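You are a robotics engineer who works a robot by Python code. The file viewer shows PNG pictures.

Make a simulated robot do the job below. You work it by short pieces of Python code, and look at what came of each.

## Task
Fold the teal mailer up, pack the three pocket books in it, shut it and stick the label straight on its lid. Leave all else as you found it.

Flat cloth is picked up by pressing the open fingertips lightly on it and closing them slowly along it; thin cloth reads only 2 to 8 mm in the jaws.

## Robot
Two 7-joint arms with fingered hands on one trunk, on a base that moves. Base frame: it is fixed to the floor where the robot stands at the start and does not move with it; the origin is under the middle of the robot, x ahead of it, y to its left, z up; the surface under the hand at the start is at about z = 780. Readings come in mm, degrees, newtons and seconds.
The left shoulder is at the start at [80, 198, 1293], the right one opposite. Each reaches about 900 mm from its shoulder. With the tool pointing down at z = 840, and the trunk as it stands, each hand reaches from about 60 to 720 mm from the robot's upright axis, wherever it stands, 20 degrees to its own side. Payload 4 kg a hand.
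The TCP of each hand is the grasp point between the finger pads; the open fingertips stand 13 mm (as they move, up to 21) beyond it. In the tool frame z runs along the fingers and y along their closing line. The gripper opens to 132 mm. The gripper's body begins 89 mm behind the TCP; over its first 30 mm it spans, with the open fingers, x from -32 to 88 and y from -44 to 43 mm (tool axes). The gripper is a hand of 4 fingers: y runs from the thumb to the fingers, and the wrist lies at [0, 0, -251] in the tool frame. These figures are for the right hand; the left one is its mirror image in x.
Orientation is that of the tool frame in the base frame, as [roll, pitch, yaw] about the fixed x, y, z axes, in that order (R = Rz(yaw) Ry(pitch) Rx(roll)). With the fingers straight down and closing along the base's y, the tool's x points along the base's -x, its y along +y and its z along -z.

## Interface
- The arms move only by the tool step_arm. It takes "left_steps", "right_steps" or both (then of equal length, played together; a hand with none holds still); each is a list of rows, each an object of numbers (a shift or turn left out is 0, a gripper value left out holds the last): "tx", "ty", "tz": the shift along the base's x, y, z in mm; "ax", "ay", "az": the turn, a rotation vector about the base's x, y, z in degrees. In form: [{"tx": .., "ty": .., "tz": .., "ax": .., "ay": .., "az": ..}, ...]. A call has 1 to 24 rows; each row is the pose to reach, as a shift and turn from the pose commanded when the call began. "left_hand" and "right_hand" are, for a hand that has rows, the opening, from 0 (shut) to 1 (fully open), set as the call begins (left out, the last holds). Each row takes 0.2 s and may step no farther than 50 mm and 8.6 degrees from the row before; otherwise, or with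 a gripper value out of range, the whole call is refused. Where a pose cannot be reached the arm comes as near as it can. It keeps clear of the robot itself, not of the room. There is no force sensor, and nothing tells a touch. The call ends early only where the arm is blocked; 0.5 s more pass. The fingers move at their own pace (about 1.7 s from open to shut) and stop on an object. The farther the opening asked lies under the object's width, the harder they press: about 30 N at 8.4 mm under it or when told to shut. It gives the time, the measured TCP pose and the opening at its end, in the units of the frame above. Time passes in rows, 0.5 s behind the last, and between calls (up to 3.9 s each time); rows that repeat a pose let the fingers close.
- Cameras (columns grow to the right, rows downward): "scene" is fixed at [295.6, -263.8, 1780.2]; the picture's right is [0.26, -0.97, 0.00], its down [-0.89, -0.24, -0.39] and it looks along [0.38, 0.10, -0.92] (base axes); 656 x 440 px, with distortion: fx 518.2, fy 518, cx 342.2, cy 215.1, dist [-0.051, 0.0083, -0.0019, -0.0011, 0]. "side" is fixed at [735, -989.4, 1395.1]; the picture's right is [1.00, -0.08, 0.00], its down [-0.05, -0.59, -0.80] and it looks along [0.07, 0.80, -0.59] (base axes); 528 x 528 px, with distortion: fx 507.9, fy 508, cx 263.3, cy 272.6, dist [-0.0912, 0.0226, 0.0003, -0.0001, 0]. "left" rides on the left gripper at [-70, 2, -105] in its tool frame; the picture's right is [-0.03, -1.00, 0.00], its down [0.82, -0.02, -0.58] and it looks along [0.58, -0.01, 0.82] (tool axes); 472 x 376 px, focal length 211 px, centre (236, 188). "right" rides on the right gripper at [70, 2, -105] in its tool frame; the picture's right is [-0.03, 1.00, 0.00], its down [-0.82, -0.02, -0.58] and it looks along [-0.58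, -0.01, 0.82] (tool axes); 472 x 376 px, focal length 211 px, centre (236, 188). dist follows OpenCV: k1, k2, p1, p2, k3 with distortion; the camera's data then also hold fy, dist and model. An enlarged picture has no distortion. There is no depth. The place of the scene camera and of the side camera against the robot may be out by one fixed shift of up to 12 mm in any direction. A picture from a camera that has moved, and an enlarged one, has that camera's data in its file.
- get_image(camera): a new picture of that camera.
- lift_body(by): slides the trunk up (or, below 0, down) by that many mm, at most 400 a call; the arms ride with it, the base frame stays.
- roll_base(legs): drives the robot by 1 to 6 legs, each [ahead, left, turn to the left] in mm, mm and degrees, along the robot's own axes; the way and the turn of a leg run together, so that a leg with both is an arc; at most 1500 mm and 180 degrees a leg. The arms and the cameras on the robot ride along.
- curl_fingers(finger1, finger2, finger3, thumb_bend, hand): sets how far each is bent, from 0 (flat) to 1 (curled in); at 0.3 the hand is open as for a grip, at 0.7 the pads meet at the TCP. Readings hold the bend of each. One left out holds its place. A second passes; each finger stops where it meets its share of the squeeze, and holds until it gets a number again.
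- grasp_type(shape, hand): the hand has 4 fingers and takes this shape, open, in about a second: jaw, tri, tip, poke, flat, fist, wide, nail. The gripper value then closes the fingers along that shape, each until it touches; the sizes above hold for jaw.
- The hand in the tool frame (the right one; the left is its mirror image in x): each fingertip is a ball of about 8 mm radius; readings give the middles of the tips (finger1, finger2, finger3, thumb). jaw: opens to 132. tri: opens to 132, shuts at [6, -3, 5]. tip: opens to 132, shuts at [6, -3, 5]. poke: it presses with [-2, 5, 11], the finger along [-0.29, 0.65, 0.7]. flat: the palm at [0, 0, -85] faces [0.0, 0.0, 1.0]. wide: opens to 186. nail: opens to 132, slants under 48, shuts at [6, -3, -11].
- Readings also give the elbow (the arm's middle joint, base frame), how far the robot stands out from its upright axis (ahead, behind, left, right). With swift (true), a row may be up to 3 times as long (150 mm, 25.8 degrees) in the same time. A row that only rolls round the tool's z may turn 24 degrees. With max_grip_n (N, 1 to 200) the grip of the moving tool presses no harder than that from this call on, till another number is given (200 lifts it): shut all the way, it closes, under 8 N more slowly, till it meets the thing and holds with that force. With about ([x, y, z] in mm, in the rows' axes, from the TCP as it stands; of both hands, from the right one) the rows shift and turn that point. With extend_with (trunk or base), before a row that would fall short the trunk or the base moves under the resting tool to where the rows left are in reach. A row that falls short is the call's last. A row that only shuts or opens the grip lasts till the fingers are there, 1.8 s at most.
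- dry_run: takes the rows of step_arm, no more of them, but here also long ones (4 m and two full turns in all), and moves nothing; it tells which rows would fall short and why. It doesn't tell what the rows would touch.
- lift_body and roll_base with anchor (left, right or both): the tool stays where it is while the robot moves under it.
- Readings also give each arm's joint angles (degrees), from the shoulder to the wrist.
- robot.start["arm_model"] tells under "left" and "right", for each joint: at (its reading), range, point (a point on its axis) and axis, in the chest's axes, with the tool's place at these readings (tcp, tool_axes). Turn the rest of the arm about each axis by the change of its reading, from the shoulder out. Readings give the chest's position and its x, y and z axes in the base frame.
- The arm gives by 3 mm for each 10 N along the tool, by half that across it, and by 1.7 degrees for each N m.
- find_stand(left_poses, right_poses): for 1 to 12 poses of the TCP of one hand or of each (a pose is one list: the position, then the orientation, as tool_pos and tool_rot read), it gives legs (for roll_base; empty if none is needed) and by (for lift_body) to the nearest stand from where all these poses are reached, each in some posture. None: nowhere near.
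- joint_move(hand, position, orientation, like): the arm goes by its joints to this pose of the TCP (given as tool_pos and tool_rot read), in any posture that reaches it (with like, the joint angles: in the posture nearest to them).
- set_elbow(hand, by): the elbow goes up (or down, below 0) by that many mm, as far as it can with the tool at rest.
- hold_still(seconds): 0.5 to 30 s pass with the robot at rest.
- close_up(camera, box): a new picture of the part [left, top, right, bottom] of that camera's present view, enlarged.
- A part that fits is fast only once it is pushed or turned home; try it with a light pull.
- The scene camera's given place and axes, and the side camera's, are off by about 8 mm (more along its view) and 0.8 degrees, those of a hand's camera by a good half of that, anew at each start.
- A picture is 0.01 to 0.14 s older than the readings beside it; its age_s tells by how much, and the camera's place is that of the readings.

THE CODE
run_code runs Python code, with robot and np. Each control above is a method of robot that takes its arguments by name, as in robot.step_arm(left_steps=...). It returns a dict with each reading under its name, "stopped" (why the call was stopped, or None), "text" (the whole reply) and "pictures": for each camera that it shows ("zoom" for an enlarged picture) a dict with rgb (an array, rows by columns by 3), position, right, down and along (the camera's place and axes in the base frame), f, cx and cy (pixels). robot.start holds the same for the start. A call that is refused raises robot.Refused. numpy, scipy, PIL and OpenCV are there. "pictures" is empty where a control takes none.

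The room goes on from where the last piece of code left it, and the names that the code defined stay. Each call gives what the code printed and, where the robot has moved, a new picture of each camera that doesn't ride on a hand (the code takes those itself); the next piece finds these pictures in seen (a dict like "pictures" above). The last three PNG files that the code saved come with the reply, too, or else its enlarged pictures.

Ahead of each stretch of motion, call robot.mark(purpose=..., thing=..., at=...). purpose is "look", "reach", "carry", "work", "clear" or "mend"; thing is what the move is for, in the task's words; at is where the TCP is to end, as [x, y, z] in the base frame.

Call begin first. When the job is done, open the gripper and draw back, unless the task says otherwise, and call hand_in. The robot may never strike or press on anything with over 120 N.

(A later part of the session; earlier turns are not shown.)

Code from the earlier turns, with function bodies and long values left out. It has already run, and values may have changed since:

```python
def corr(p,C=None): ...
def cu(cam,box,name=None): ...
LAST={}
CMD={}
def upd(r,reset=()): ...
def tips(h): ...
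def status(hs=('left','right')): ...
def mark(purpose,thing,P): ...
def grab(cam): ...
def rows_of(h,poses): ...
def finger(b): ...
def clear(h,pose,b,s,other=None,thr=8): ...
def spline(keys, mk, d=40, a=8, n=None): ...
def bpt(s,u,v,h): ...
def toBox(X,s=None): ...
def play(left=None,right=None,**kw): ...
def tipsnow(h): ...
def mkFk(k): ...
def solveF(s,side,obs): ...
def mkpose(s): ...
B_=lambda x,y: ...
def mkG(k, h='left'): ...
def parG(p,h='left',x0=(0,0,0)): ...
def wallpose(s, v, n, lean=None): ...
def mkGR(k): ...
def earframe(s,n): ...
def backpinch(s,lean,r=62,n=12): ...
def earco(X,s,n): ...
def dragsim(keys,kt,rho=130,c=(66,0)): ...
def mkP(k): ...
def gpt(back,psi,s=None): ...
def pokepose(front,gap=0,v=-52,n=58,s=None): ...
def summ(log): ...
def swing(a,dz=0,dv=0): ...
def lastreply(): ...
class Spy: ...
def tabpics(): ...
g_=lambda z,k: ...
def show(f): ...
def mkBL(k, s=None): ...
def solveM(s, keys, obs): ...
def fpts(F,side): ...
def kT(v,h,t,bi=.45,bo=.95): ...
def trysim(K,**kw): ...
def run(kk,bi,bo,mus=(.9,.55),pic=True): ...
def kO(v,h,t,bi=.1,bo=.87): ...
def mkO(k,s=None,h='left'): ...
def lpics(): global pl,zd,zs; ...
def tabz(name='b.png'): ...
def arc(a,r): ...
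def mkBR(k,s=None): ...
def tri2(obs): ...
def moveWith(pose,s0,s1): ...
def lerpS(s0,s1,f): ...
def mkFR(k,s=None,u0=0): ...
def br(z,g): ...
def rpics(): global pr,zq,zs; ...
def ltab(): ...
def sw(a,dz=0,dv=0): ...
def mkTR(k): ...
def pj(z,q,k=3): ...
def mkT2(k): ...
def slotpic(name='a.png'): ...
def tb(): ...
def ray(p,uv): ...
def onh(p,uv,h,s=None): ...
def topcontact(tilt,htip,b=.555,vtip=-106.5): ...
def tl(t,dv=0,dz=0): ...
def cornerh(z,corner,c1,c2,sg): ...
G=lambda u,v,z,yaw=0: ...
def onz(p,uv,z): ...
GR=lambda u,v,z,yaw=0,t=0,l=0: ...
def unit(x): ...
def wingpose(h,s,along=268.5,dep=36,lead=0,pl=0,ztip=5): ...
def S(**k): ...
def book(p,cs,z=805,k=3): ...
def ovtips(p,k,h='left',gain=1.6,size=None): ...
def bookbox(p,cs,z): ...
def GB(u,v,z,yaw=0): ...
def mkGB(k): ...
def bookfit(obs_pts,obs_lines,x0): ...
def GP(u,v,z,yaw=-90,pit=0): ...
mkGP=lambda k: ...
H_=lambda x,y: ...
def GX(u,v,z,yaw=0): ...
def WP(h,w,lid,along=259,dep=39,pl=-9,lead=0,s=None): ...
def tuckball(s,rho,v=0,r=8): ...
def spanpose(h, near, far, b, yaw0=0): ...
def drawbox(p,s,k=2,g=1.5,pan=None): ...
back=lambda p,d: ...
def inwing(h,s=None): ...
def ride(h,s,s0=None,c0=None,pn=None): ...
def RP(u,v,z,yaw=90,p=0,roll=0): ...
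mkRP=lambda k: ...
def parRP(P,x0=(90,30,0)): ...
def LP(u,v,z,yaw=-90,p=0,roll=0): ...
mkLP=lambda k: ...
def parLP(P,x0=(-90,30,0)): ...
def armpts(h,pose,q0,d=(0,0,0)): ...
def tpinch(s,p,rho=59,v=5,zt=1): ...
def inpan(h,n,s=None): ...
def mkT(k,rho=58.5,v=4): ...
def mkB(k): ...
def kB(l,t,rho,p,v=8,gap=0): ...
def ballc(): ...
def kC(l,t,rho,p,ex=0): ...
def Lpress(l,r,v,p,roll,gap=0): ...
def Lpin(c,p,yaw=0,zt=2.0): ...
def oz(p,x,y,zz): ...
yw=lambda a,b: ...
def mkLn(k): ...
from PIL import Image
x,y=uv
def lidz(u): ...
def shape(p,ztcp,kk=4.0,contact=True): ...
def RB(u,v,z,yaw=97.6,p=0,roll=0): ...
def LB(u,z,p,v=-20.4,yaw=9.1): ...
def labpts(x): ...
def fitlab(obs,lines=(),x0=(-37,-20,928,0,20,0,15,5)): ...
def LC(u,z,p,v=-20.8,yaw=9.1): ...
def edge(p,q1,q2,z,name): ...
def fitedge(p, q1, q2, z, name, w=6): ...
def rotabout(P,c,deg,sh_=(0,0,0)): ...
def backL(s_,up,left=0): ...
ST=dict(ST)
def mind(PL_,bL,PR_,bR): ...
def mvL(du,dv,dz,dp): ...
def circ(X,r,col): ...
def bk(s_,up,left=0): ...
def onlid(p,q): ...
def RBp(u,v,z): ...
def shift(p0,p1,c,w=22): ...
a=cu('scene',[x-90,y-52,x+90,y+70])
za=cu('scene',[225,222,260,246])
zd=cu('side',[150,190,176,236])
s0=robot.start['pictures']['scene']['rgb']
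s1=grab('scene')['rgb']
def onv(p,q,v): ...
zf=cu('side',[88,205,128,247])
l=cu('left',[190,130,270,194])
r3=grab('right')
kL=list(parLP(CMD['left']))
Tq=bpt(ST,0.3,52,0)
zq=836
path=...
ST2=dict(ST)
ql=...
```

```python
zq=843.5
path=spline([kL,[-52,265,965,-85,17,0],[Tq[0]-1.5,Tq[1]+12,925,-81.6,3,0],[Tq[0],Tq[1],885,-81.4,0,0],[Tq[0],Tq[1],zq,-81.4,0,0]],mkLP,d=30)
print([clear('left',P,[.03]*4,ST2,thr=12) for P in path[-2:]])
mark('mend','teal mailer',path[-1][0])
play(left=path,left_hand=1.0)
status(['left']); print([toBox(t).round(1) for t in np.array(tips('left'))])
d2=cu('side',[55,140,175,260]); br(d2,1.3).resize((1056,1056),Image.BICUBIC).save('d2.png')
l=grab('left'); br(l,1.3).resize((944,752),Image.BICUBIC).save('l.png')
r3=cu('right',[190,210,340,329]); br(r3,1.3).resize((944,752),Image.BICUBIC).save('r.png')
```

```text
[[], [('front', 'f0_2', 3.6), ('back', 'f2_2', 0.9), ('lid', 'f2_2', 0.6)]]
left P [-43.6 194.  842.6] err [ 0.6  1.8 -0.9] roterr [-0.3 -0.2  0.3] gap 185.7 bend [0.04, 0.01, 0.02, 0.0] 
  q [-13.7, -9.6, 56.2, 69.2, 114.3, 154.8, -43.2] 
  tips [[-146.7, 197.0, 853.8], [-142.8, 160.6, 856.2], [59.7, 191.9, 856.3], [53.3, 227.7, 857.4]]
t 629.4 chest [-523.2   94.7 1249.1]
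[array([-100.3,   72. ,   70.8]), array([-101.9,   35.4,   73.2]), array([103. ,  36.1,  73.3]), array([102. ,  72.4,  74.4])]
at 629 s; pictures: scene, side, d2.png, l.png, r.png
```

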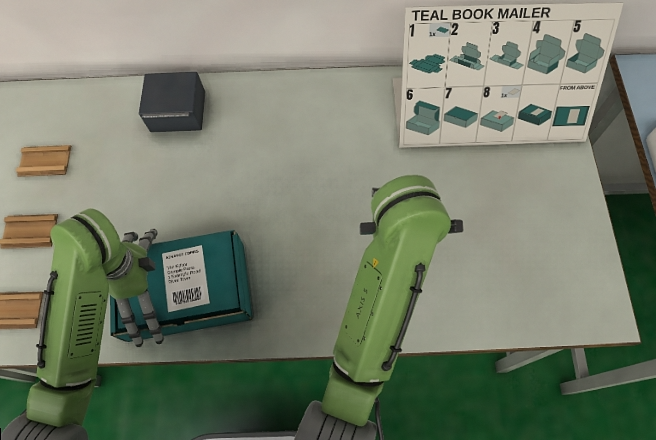

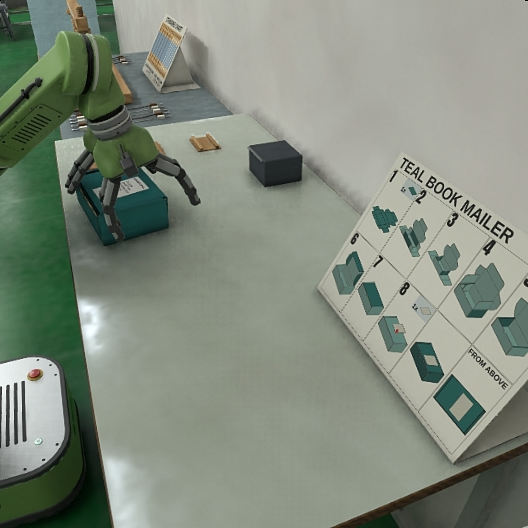

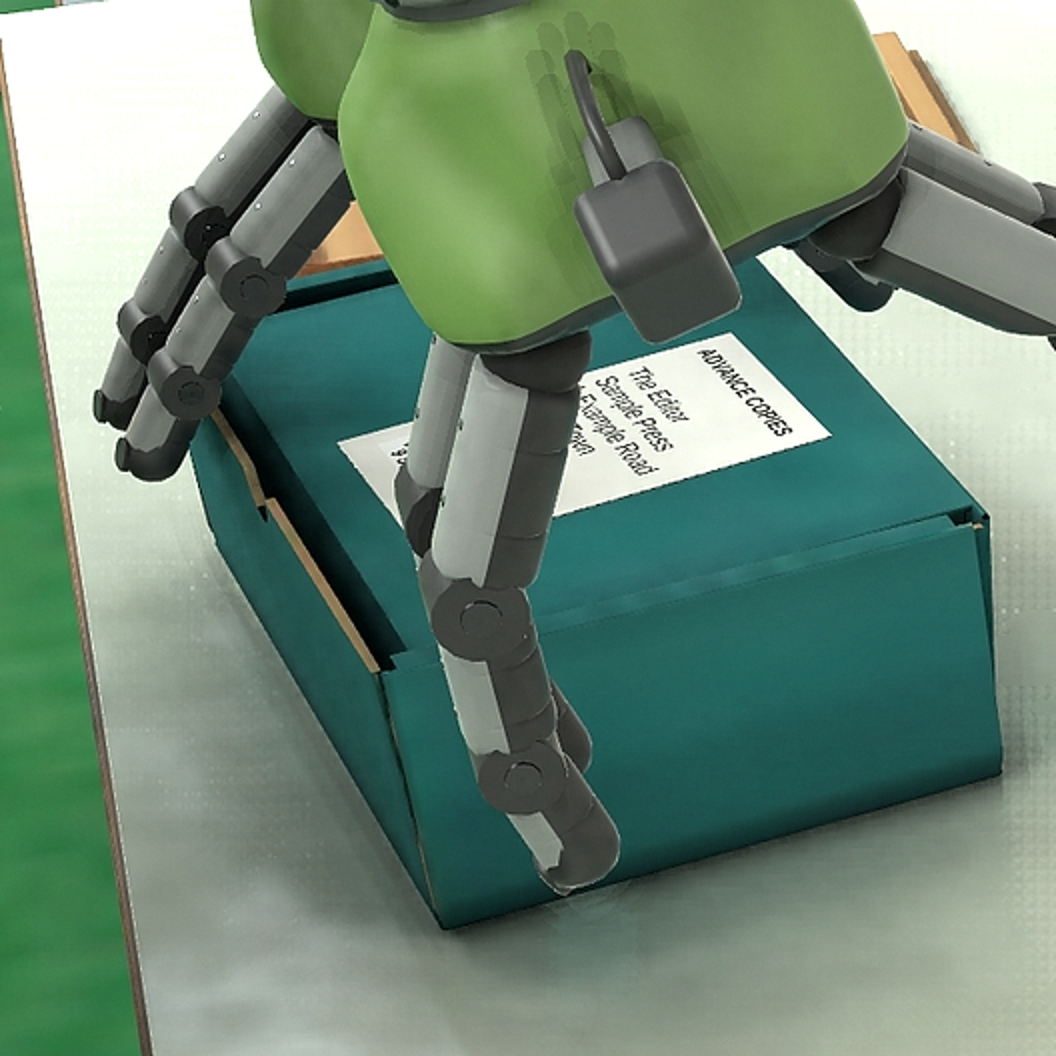

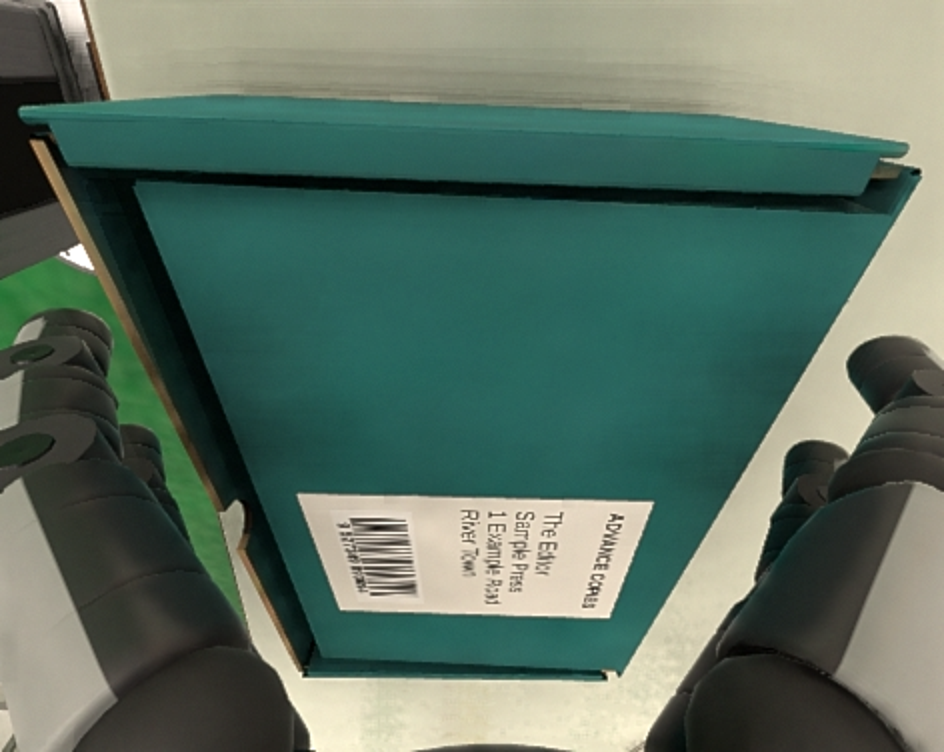

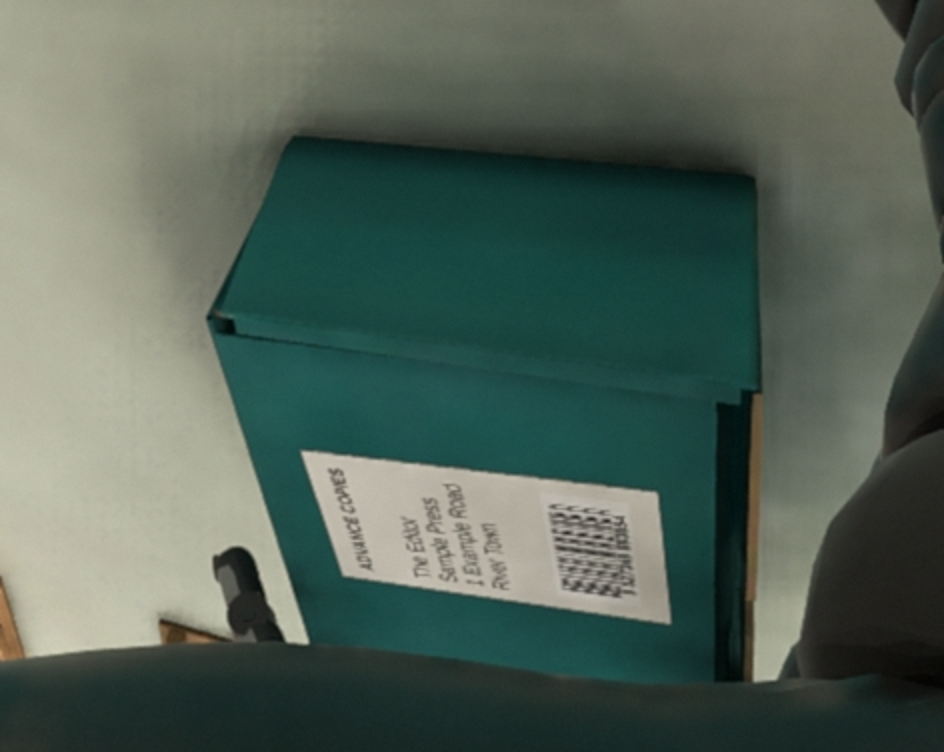

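```python
zd0=cu('side',[150,190,176,236]); a0=cu('scene',[x-90,y-52,x+90,y+70])
mark('mend','teal mailer',CMD['left'][0])
play(left=[CMD['left']],left_hand=0.8,max_grip_n=18)
status(['left']); print([toBox(t).round(1) for t in np.array(tips('left'))])
zd=cu('side',[150,190,176,236]); br(zd,1.8).resize((1056,1056),Image.BICUBIC).save('zd.png')
l=grab('left'); br(l,1.3).resize((944,752),Image.BICUBIC).save('l.png')
a=cu('scene',[x-90,y-52,x+90,y+70]); br(a,1.4).resize((1312,888),Image.BICUBIC).save('a.png')
```

```text
left P [-45.2 193.9 843.1] err [-1.   1.6 -0.4] roterr [-0.4 -0.3  0.2] gap 164.4 bend [0.2, 0.2, 0.21, 0.07] 
  q [-13.6, -9.7, 56.4, 69.0, 114.3, 155.0, -43.5] 
  tips [[-132.0, 198.6, 844.3], [-126.2, 163.8, 845.8], [40.7, 189.4, 845.7], [34.4, 224.0, 846.4]]
t 630.7 chest [-523.9   94.9 1248.5]
[array([-85.5,  71.4,  61.3]), array([-85. ,  36.1,  62.8]), array([83.8, 36.5, 62.7]), array([82.7, 71.7, 63.4])]
at 631 s; pictures: scene, side, zd.png, l.png, a.png
```

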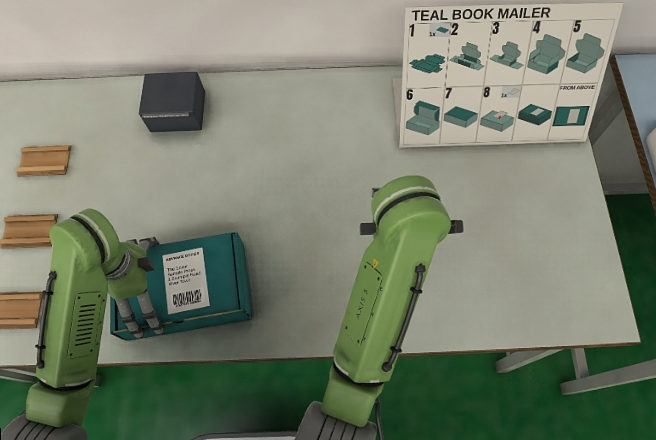

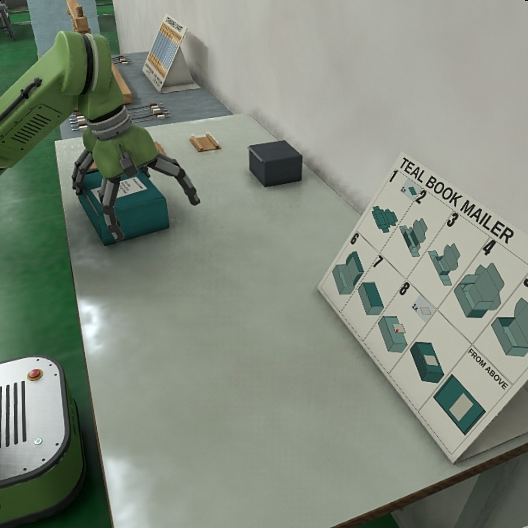

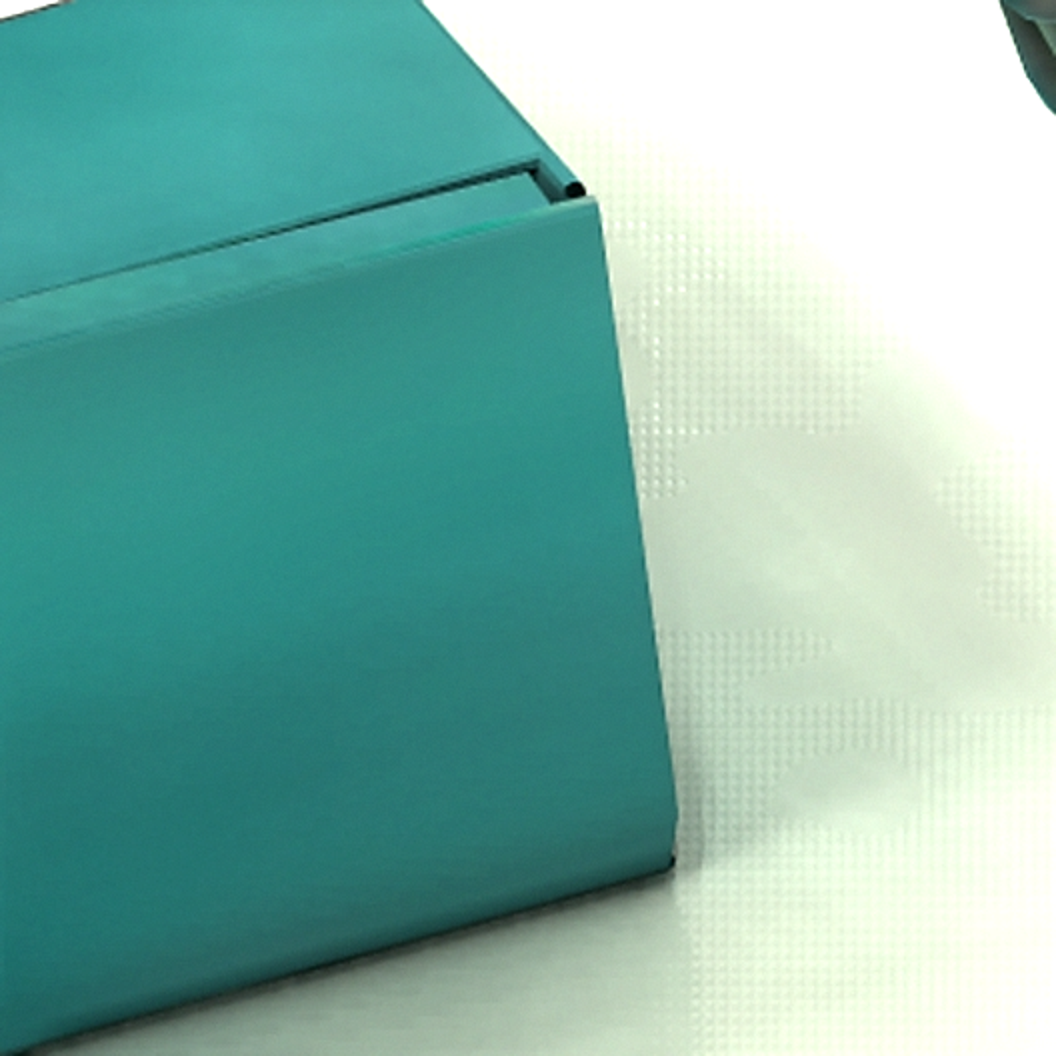

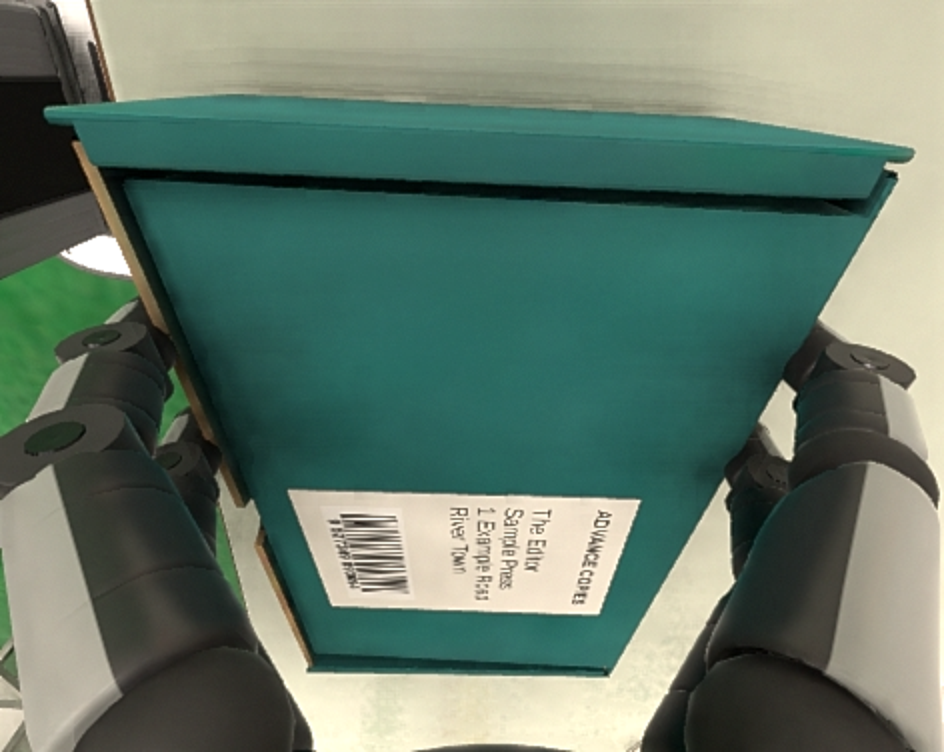

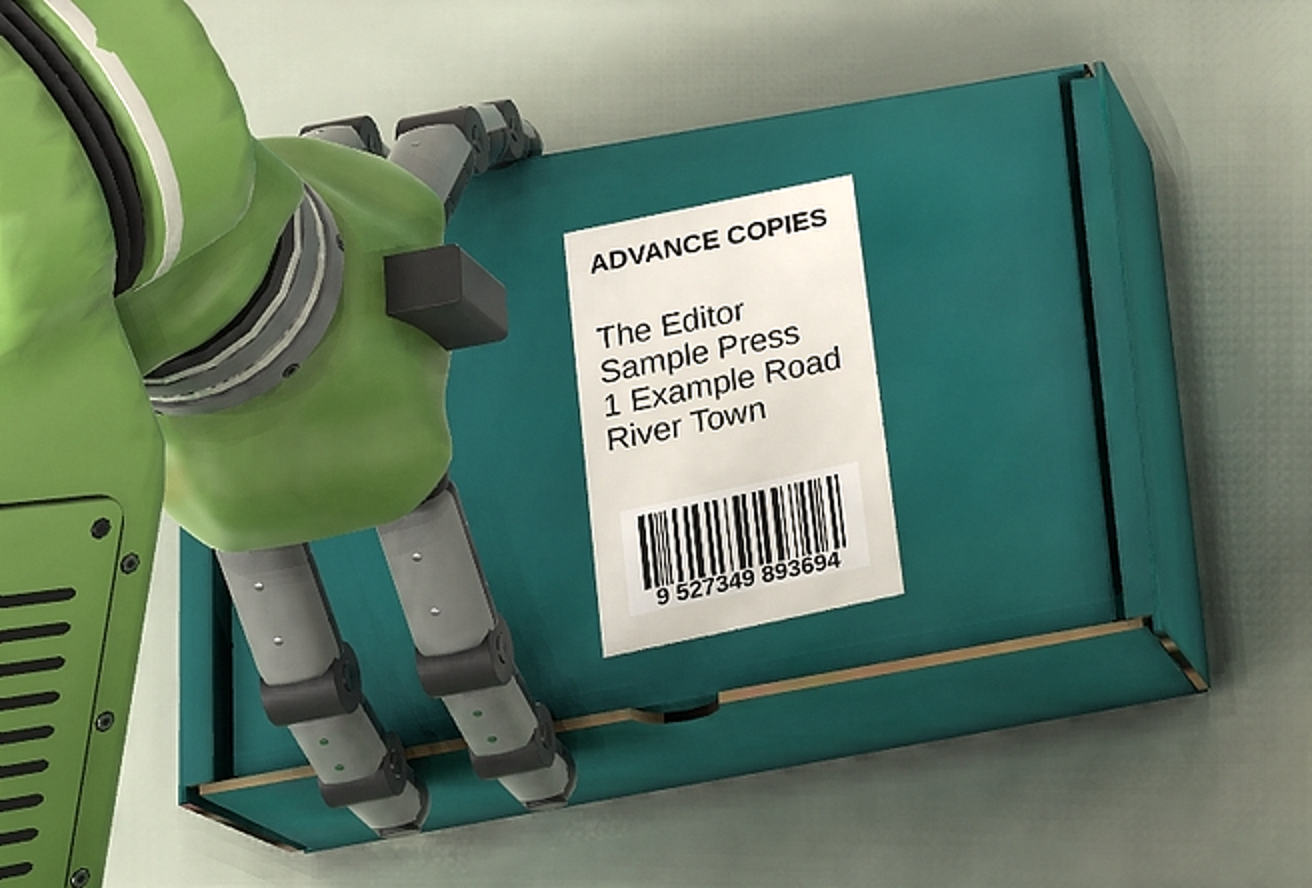

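```python
kL=list(parLP(CMD['left']))
outp=spline([kL,[kL[0],kL[1]+1,885,kL[3],0,0],[kL[0]-1,kL[1]+30,935,-83,7,0],[-48,290,975,-87,20,0],[-50,345,985,-89,26,0]],mkLP,d=38)
ST2=dict(ST); ST2['back']=90; ST2['lid']=92
print([clear('left',P,[.03]*4,ST2,thr=10) for P in outp])
mark('clear','teal mailer',outp[-1][0])
play(left=[CMD['left']],left_hand=1.0)
print([toBox(t).round(1) for t in np.array(tips('left'))], LAST.get('left_gripper_opening',None))
tp=np.array([toBox(t) for t in np.array(tips('left'))])
if np.abs(tp[:,0]).min()>94:
    play(left=outp,left_hand=0.8)
status()
zd=cu('side',[150,190,176,236]); br(zd,1.8).resize((1056,1056),Image.BICUBIC).save('zd.png')
d2=cu('side',[65,150,175,260]); br(d2,1.3).resize((1056,1056),Image.BICUBIC).save('d2.png')
a=cu('scene',[x-90,y-52,x+90,y+70]); br(a,1.4).resize((1312,888),Image.BICUBIC).save('a.png')
```

```text
[[], [], [], [], [], [], []]
[array([-104. ,   72.8,   70.2]), array([-103.3,   36.9,   71.9]), array([102.8,  37.3,  72. ]), array([100.5,  73.6,  71.8])] None
left P [-51.6 346.5 984.3] err [-1.6  1.5 -0.7] roterr [-0.2  0.1  0.1] gap 149.4 bend [0.23, 0.23, 0.22, 0.19] 
  q [10.9, -37.0, 83.1, 88.9, 130.5, 140.8, -61.4] 
  tips [[-126.0, 362.0, 948.7], [-125.1, 326.5, 948.9], [22.8, 329.4, 1020.8], [23.3, 366.0, 1020.2]]
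right P [ -11.1 -249.9  987.8] err [-1.1  0.1  2.8] roterr [ 0.1 -0.  -0. ] gap 116.8 bend [0.34, 0.34, 0.34, 0.35] 
  q [22.0, -16.2, 91.9, 50.6, 129.0, 144.7, -76.5] 
  tips [[-73.9, -267.7, 965.1], [-74.3, -232.0, 964.5], [55.3, -231.8, 1001.2], [54.2, -268.4, 1001.6]]
t 635.0 chest [-522.7   95.3 1246.3]
at 635 s; pictures: scene, side, zd.png, d2.png, a.png
```

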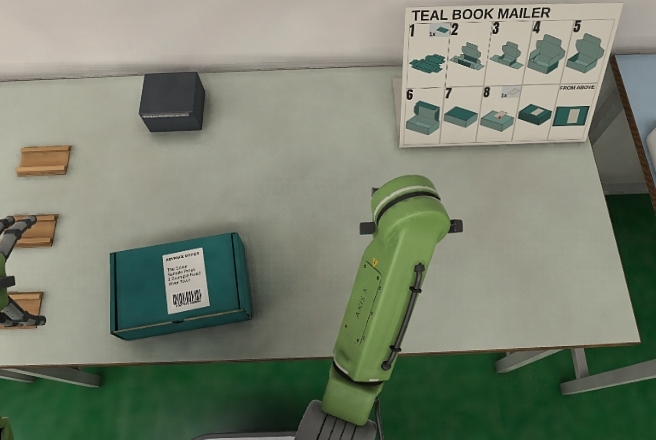

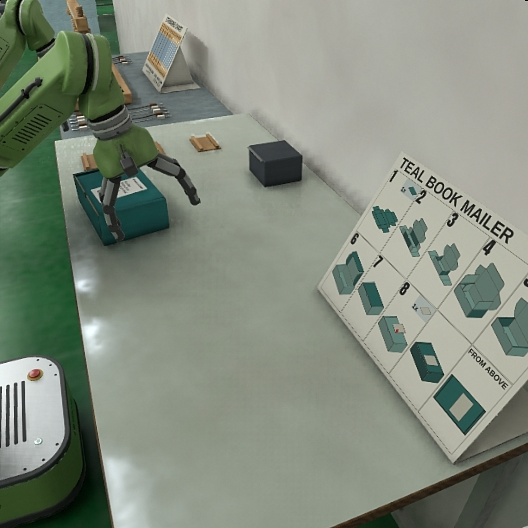

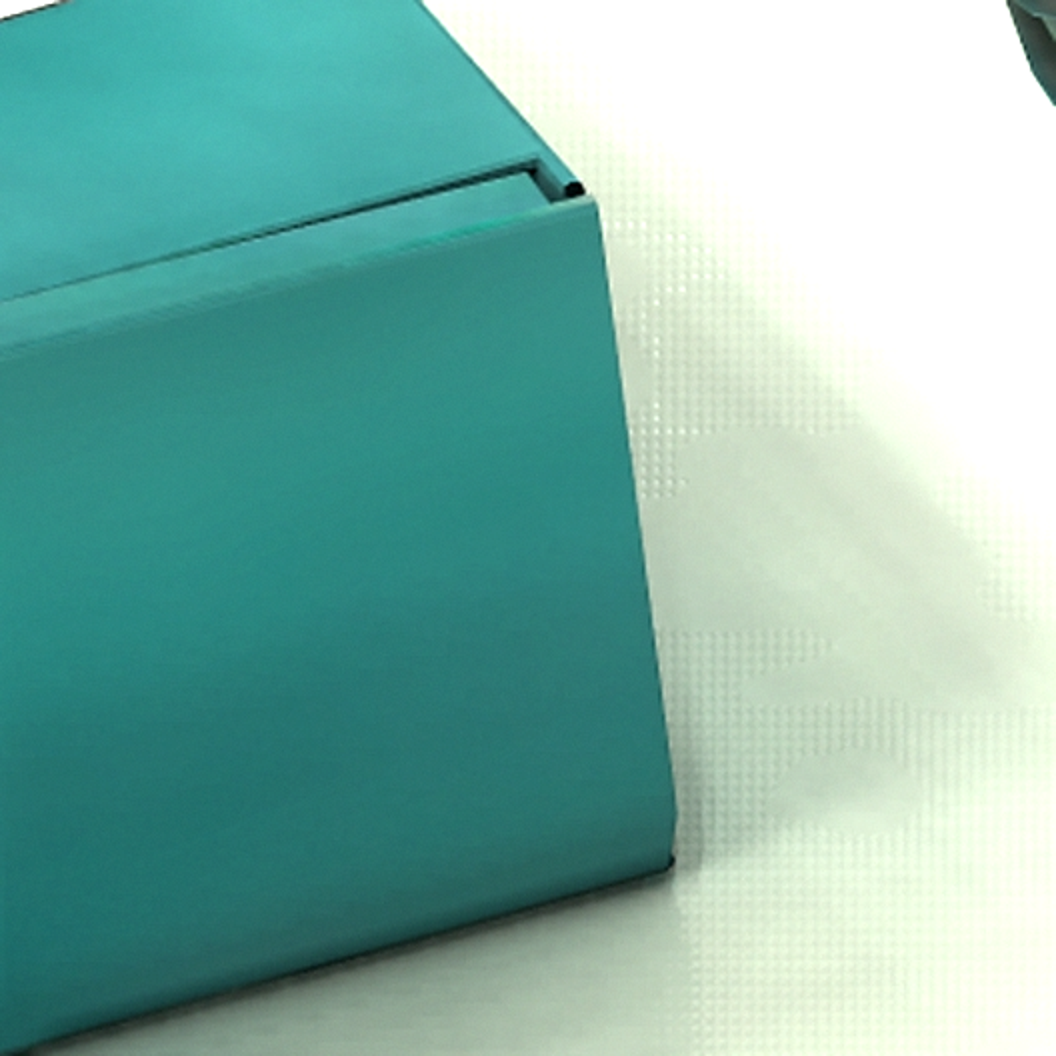

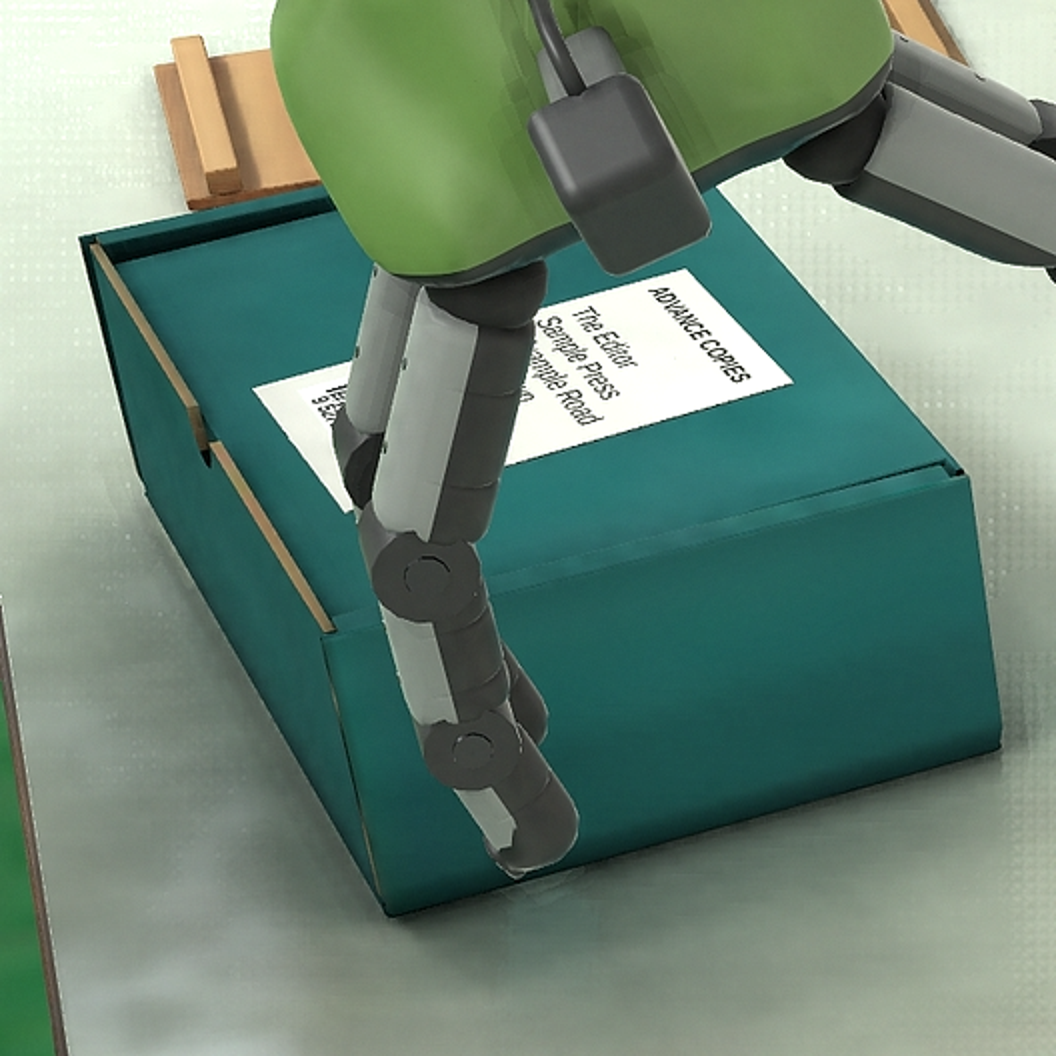

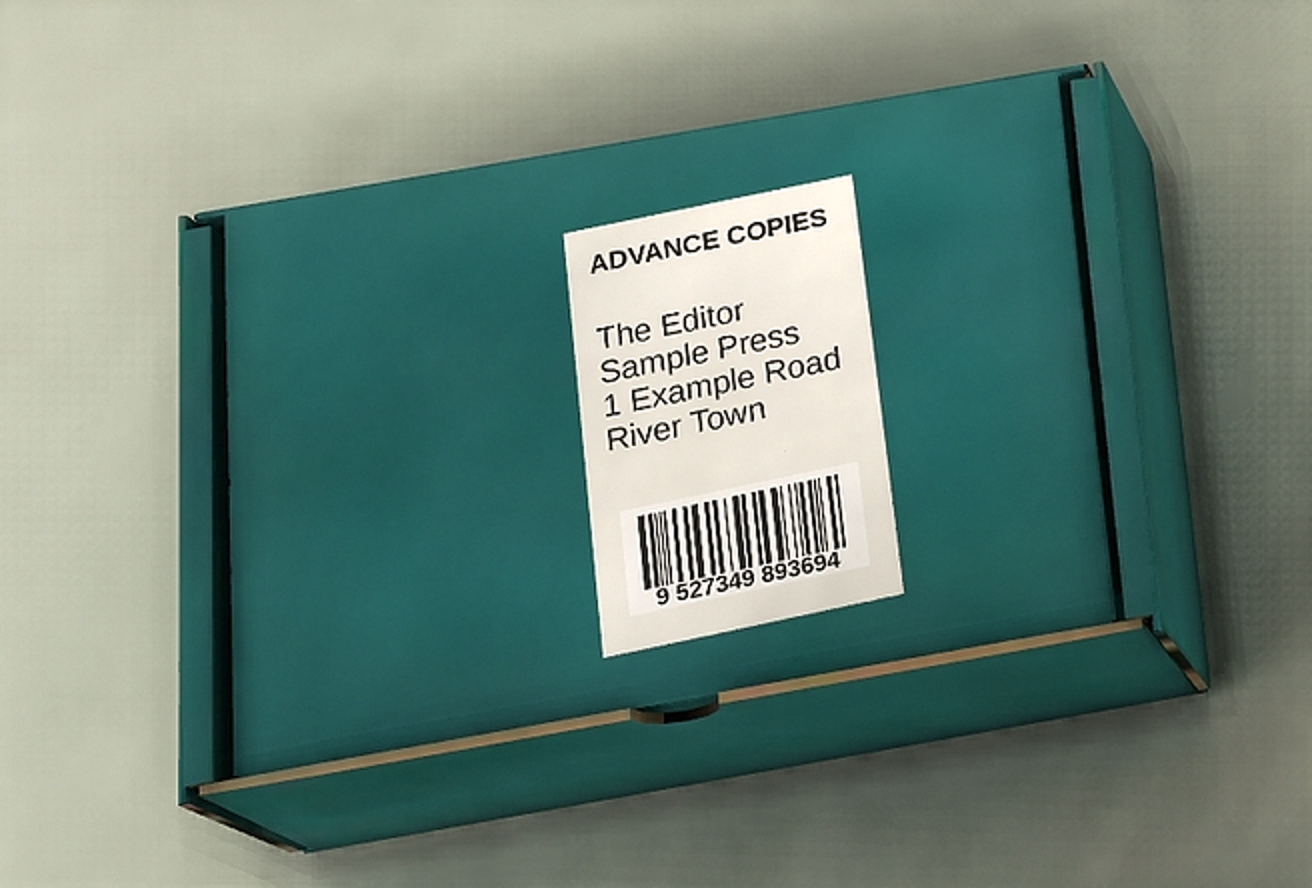

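```python
a0=a
r=robot.hold_still(seconds=4); upd(r)
a=cu('scene',[x-90,y-52,x+90,y+70]); br(a,1.4).resize((1312,888),Image.BICUBIC).save('a.png')
for n,c in dict(labelFL=(564,233),labelNR=(904,593),BR=(1095,68),FL=(195,792),notch=(675,712)).items(): print(n,shift(a0,a,c,12))
fitedge(a,(853,175),(564,233),858.5,'label far'); fitedge(a,(904,593),(604,657),854.8,'label near'); fitedge(a,(1055,70),(228,209),859,'lid back')
for k,q in dict(FL=(564,233),FR=(853,175),NL=(604,657),NR=(904,593)).items(): print(k,onlid(a,q).round(1))
```

```text
labelFL (array([0., 0.]), 1.0)
labelNR (array([0., 0.]), 1.0)
BR (array([0., 0.]), 1.0)
FL (array([0., 0.]), 1.0)
notch (array([0., 0.]), 1.0)
label far dir 100.32 mid [ 55.5 -17.2  75.5] rms 0.09
label near dir 100.33 mid [-59.1 -20.5  71.8] rms 0.08
lid back dir 98.14 mid [77.1 -1.1 76. ] rms 0.13
FL [54.2 20.8 75.4]
FR [ 56.1 -55.7  75.5]
NL [-60.3  17.4  71.7]
NR [-58.1 -58.8  71.7]
at 639 s; pictures: scene, side, a.png
```

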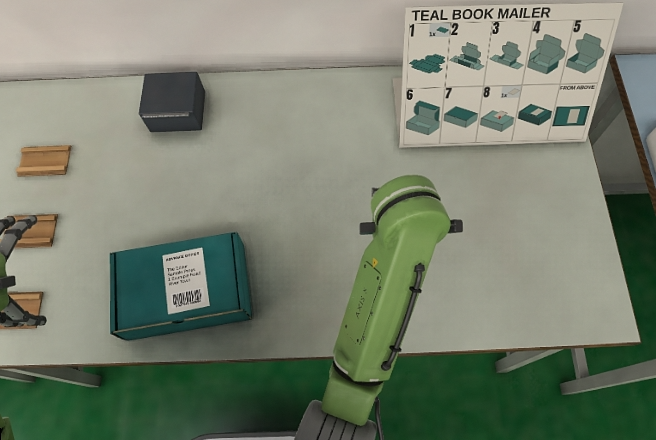

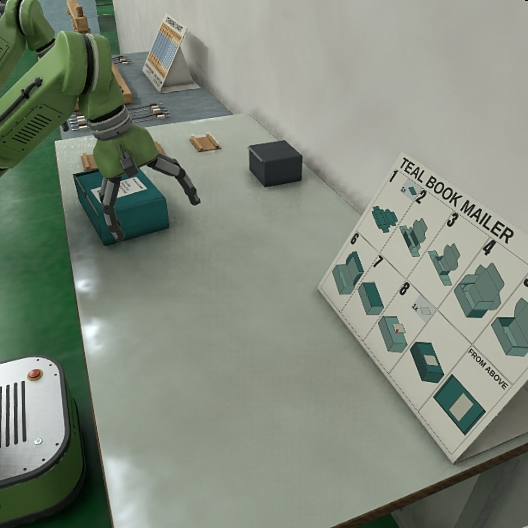

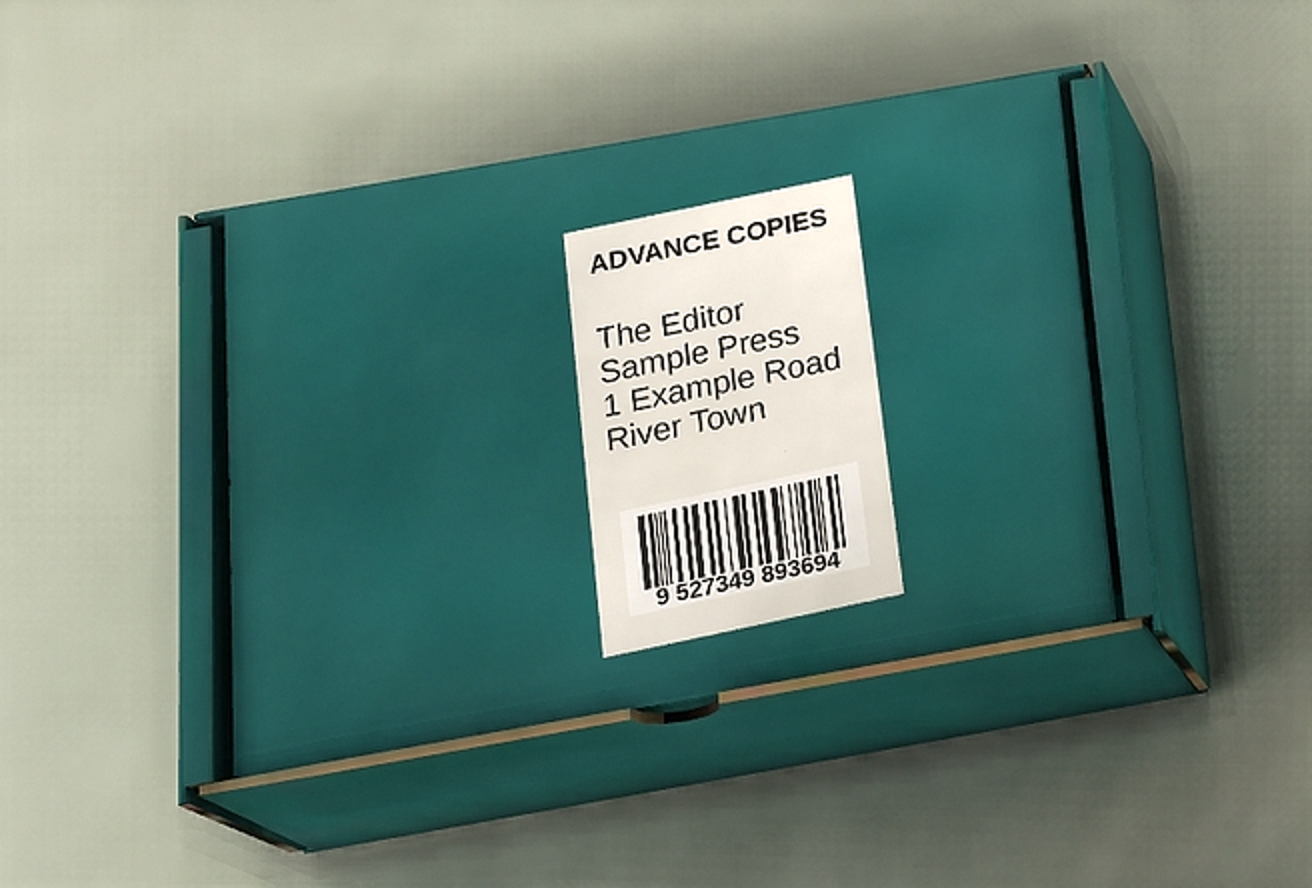

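Request:
hand_in()

```text
Handed in.
```

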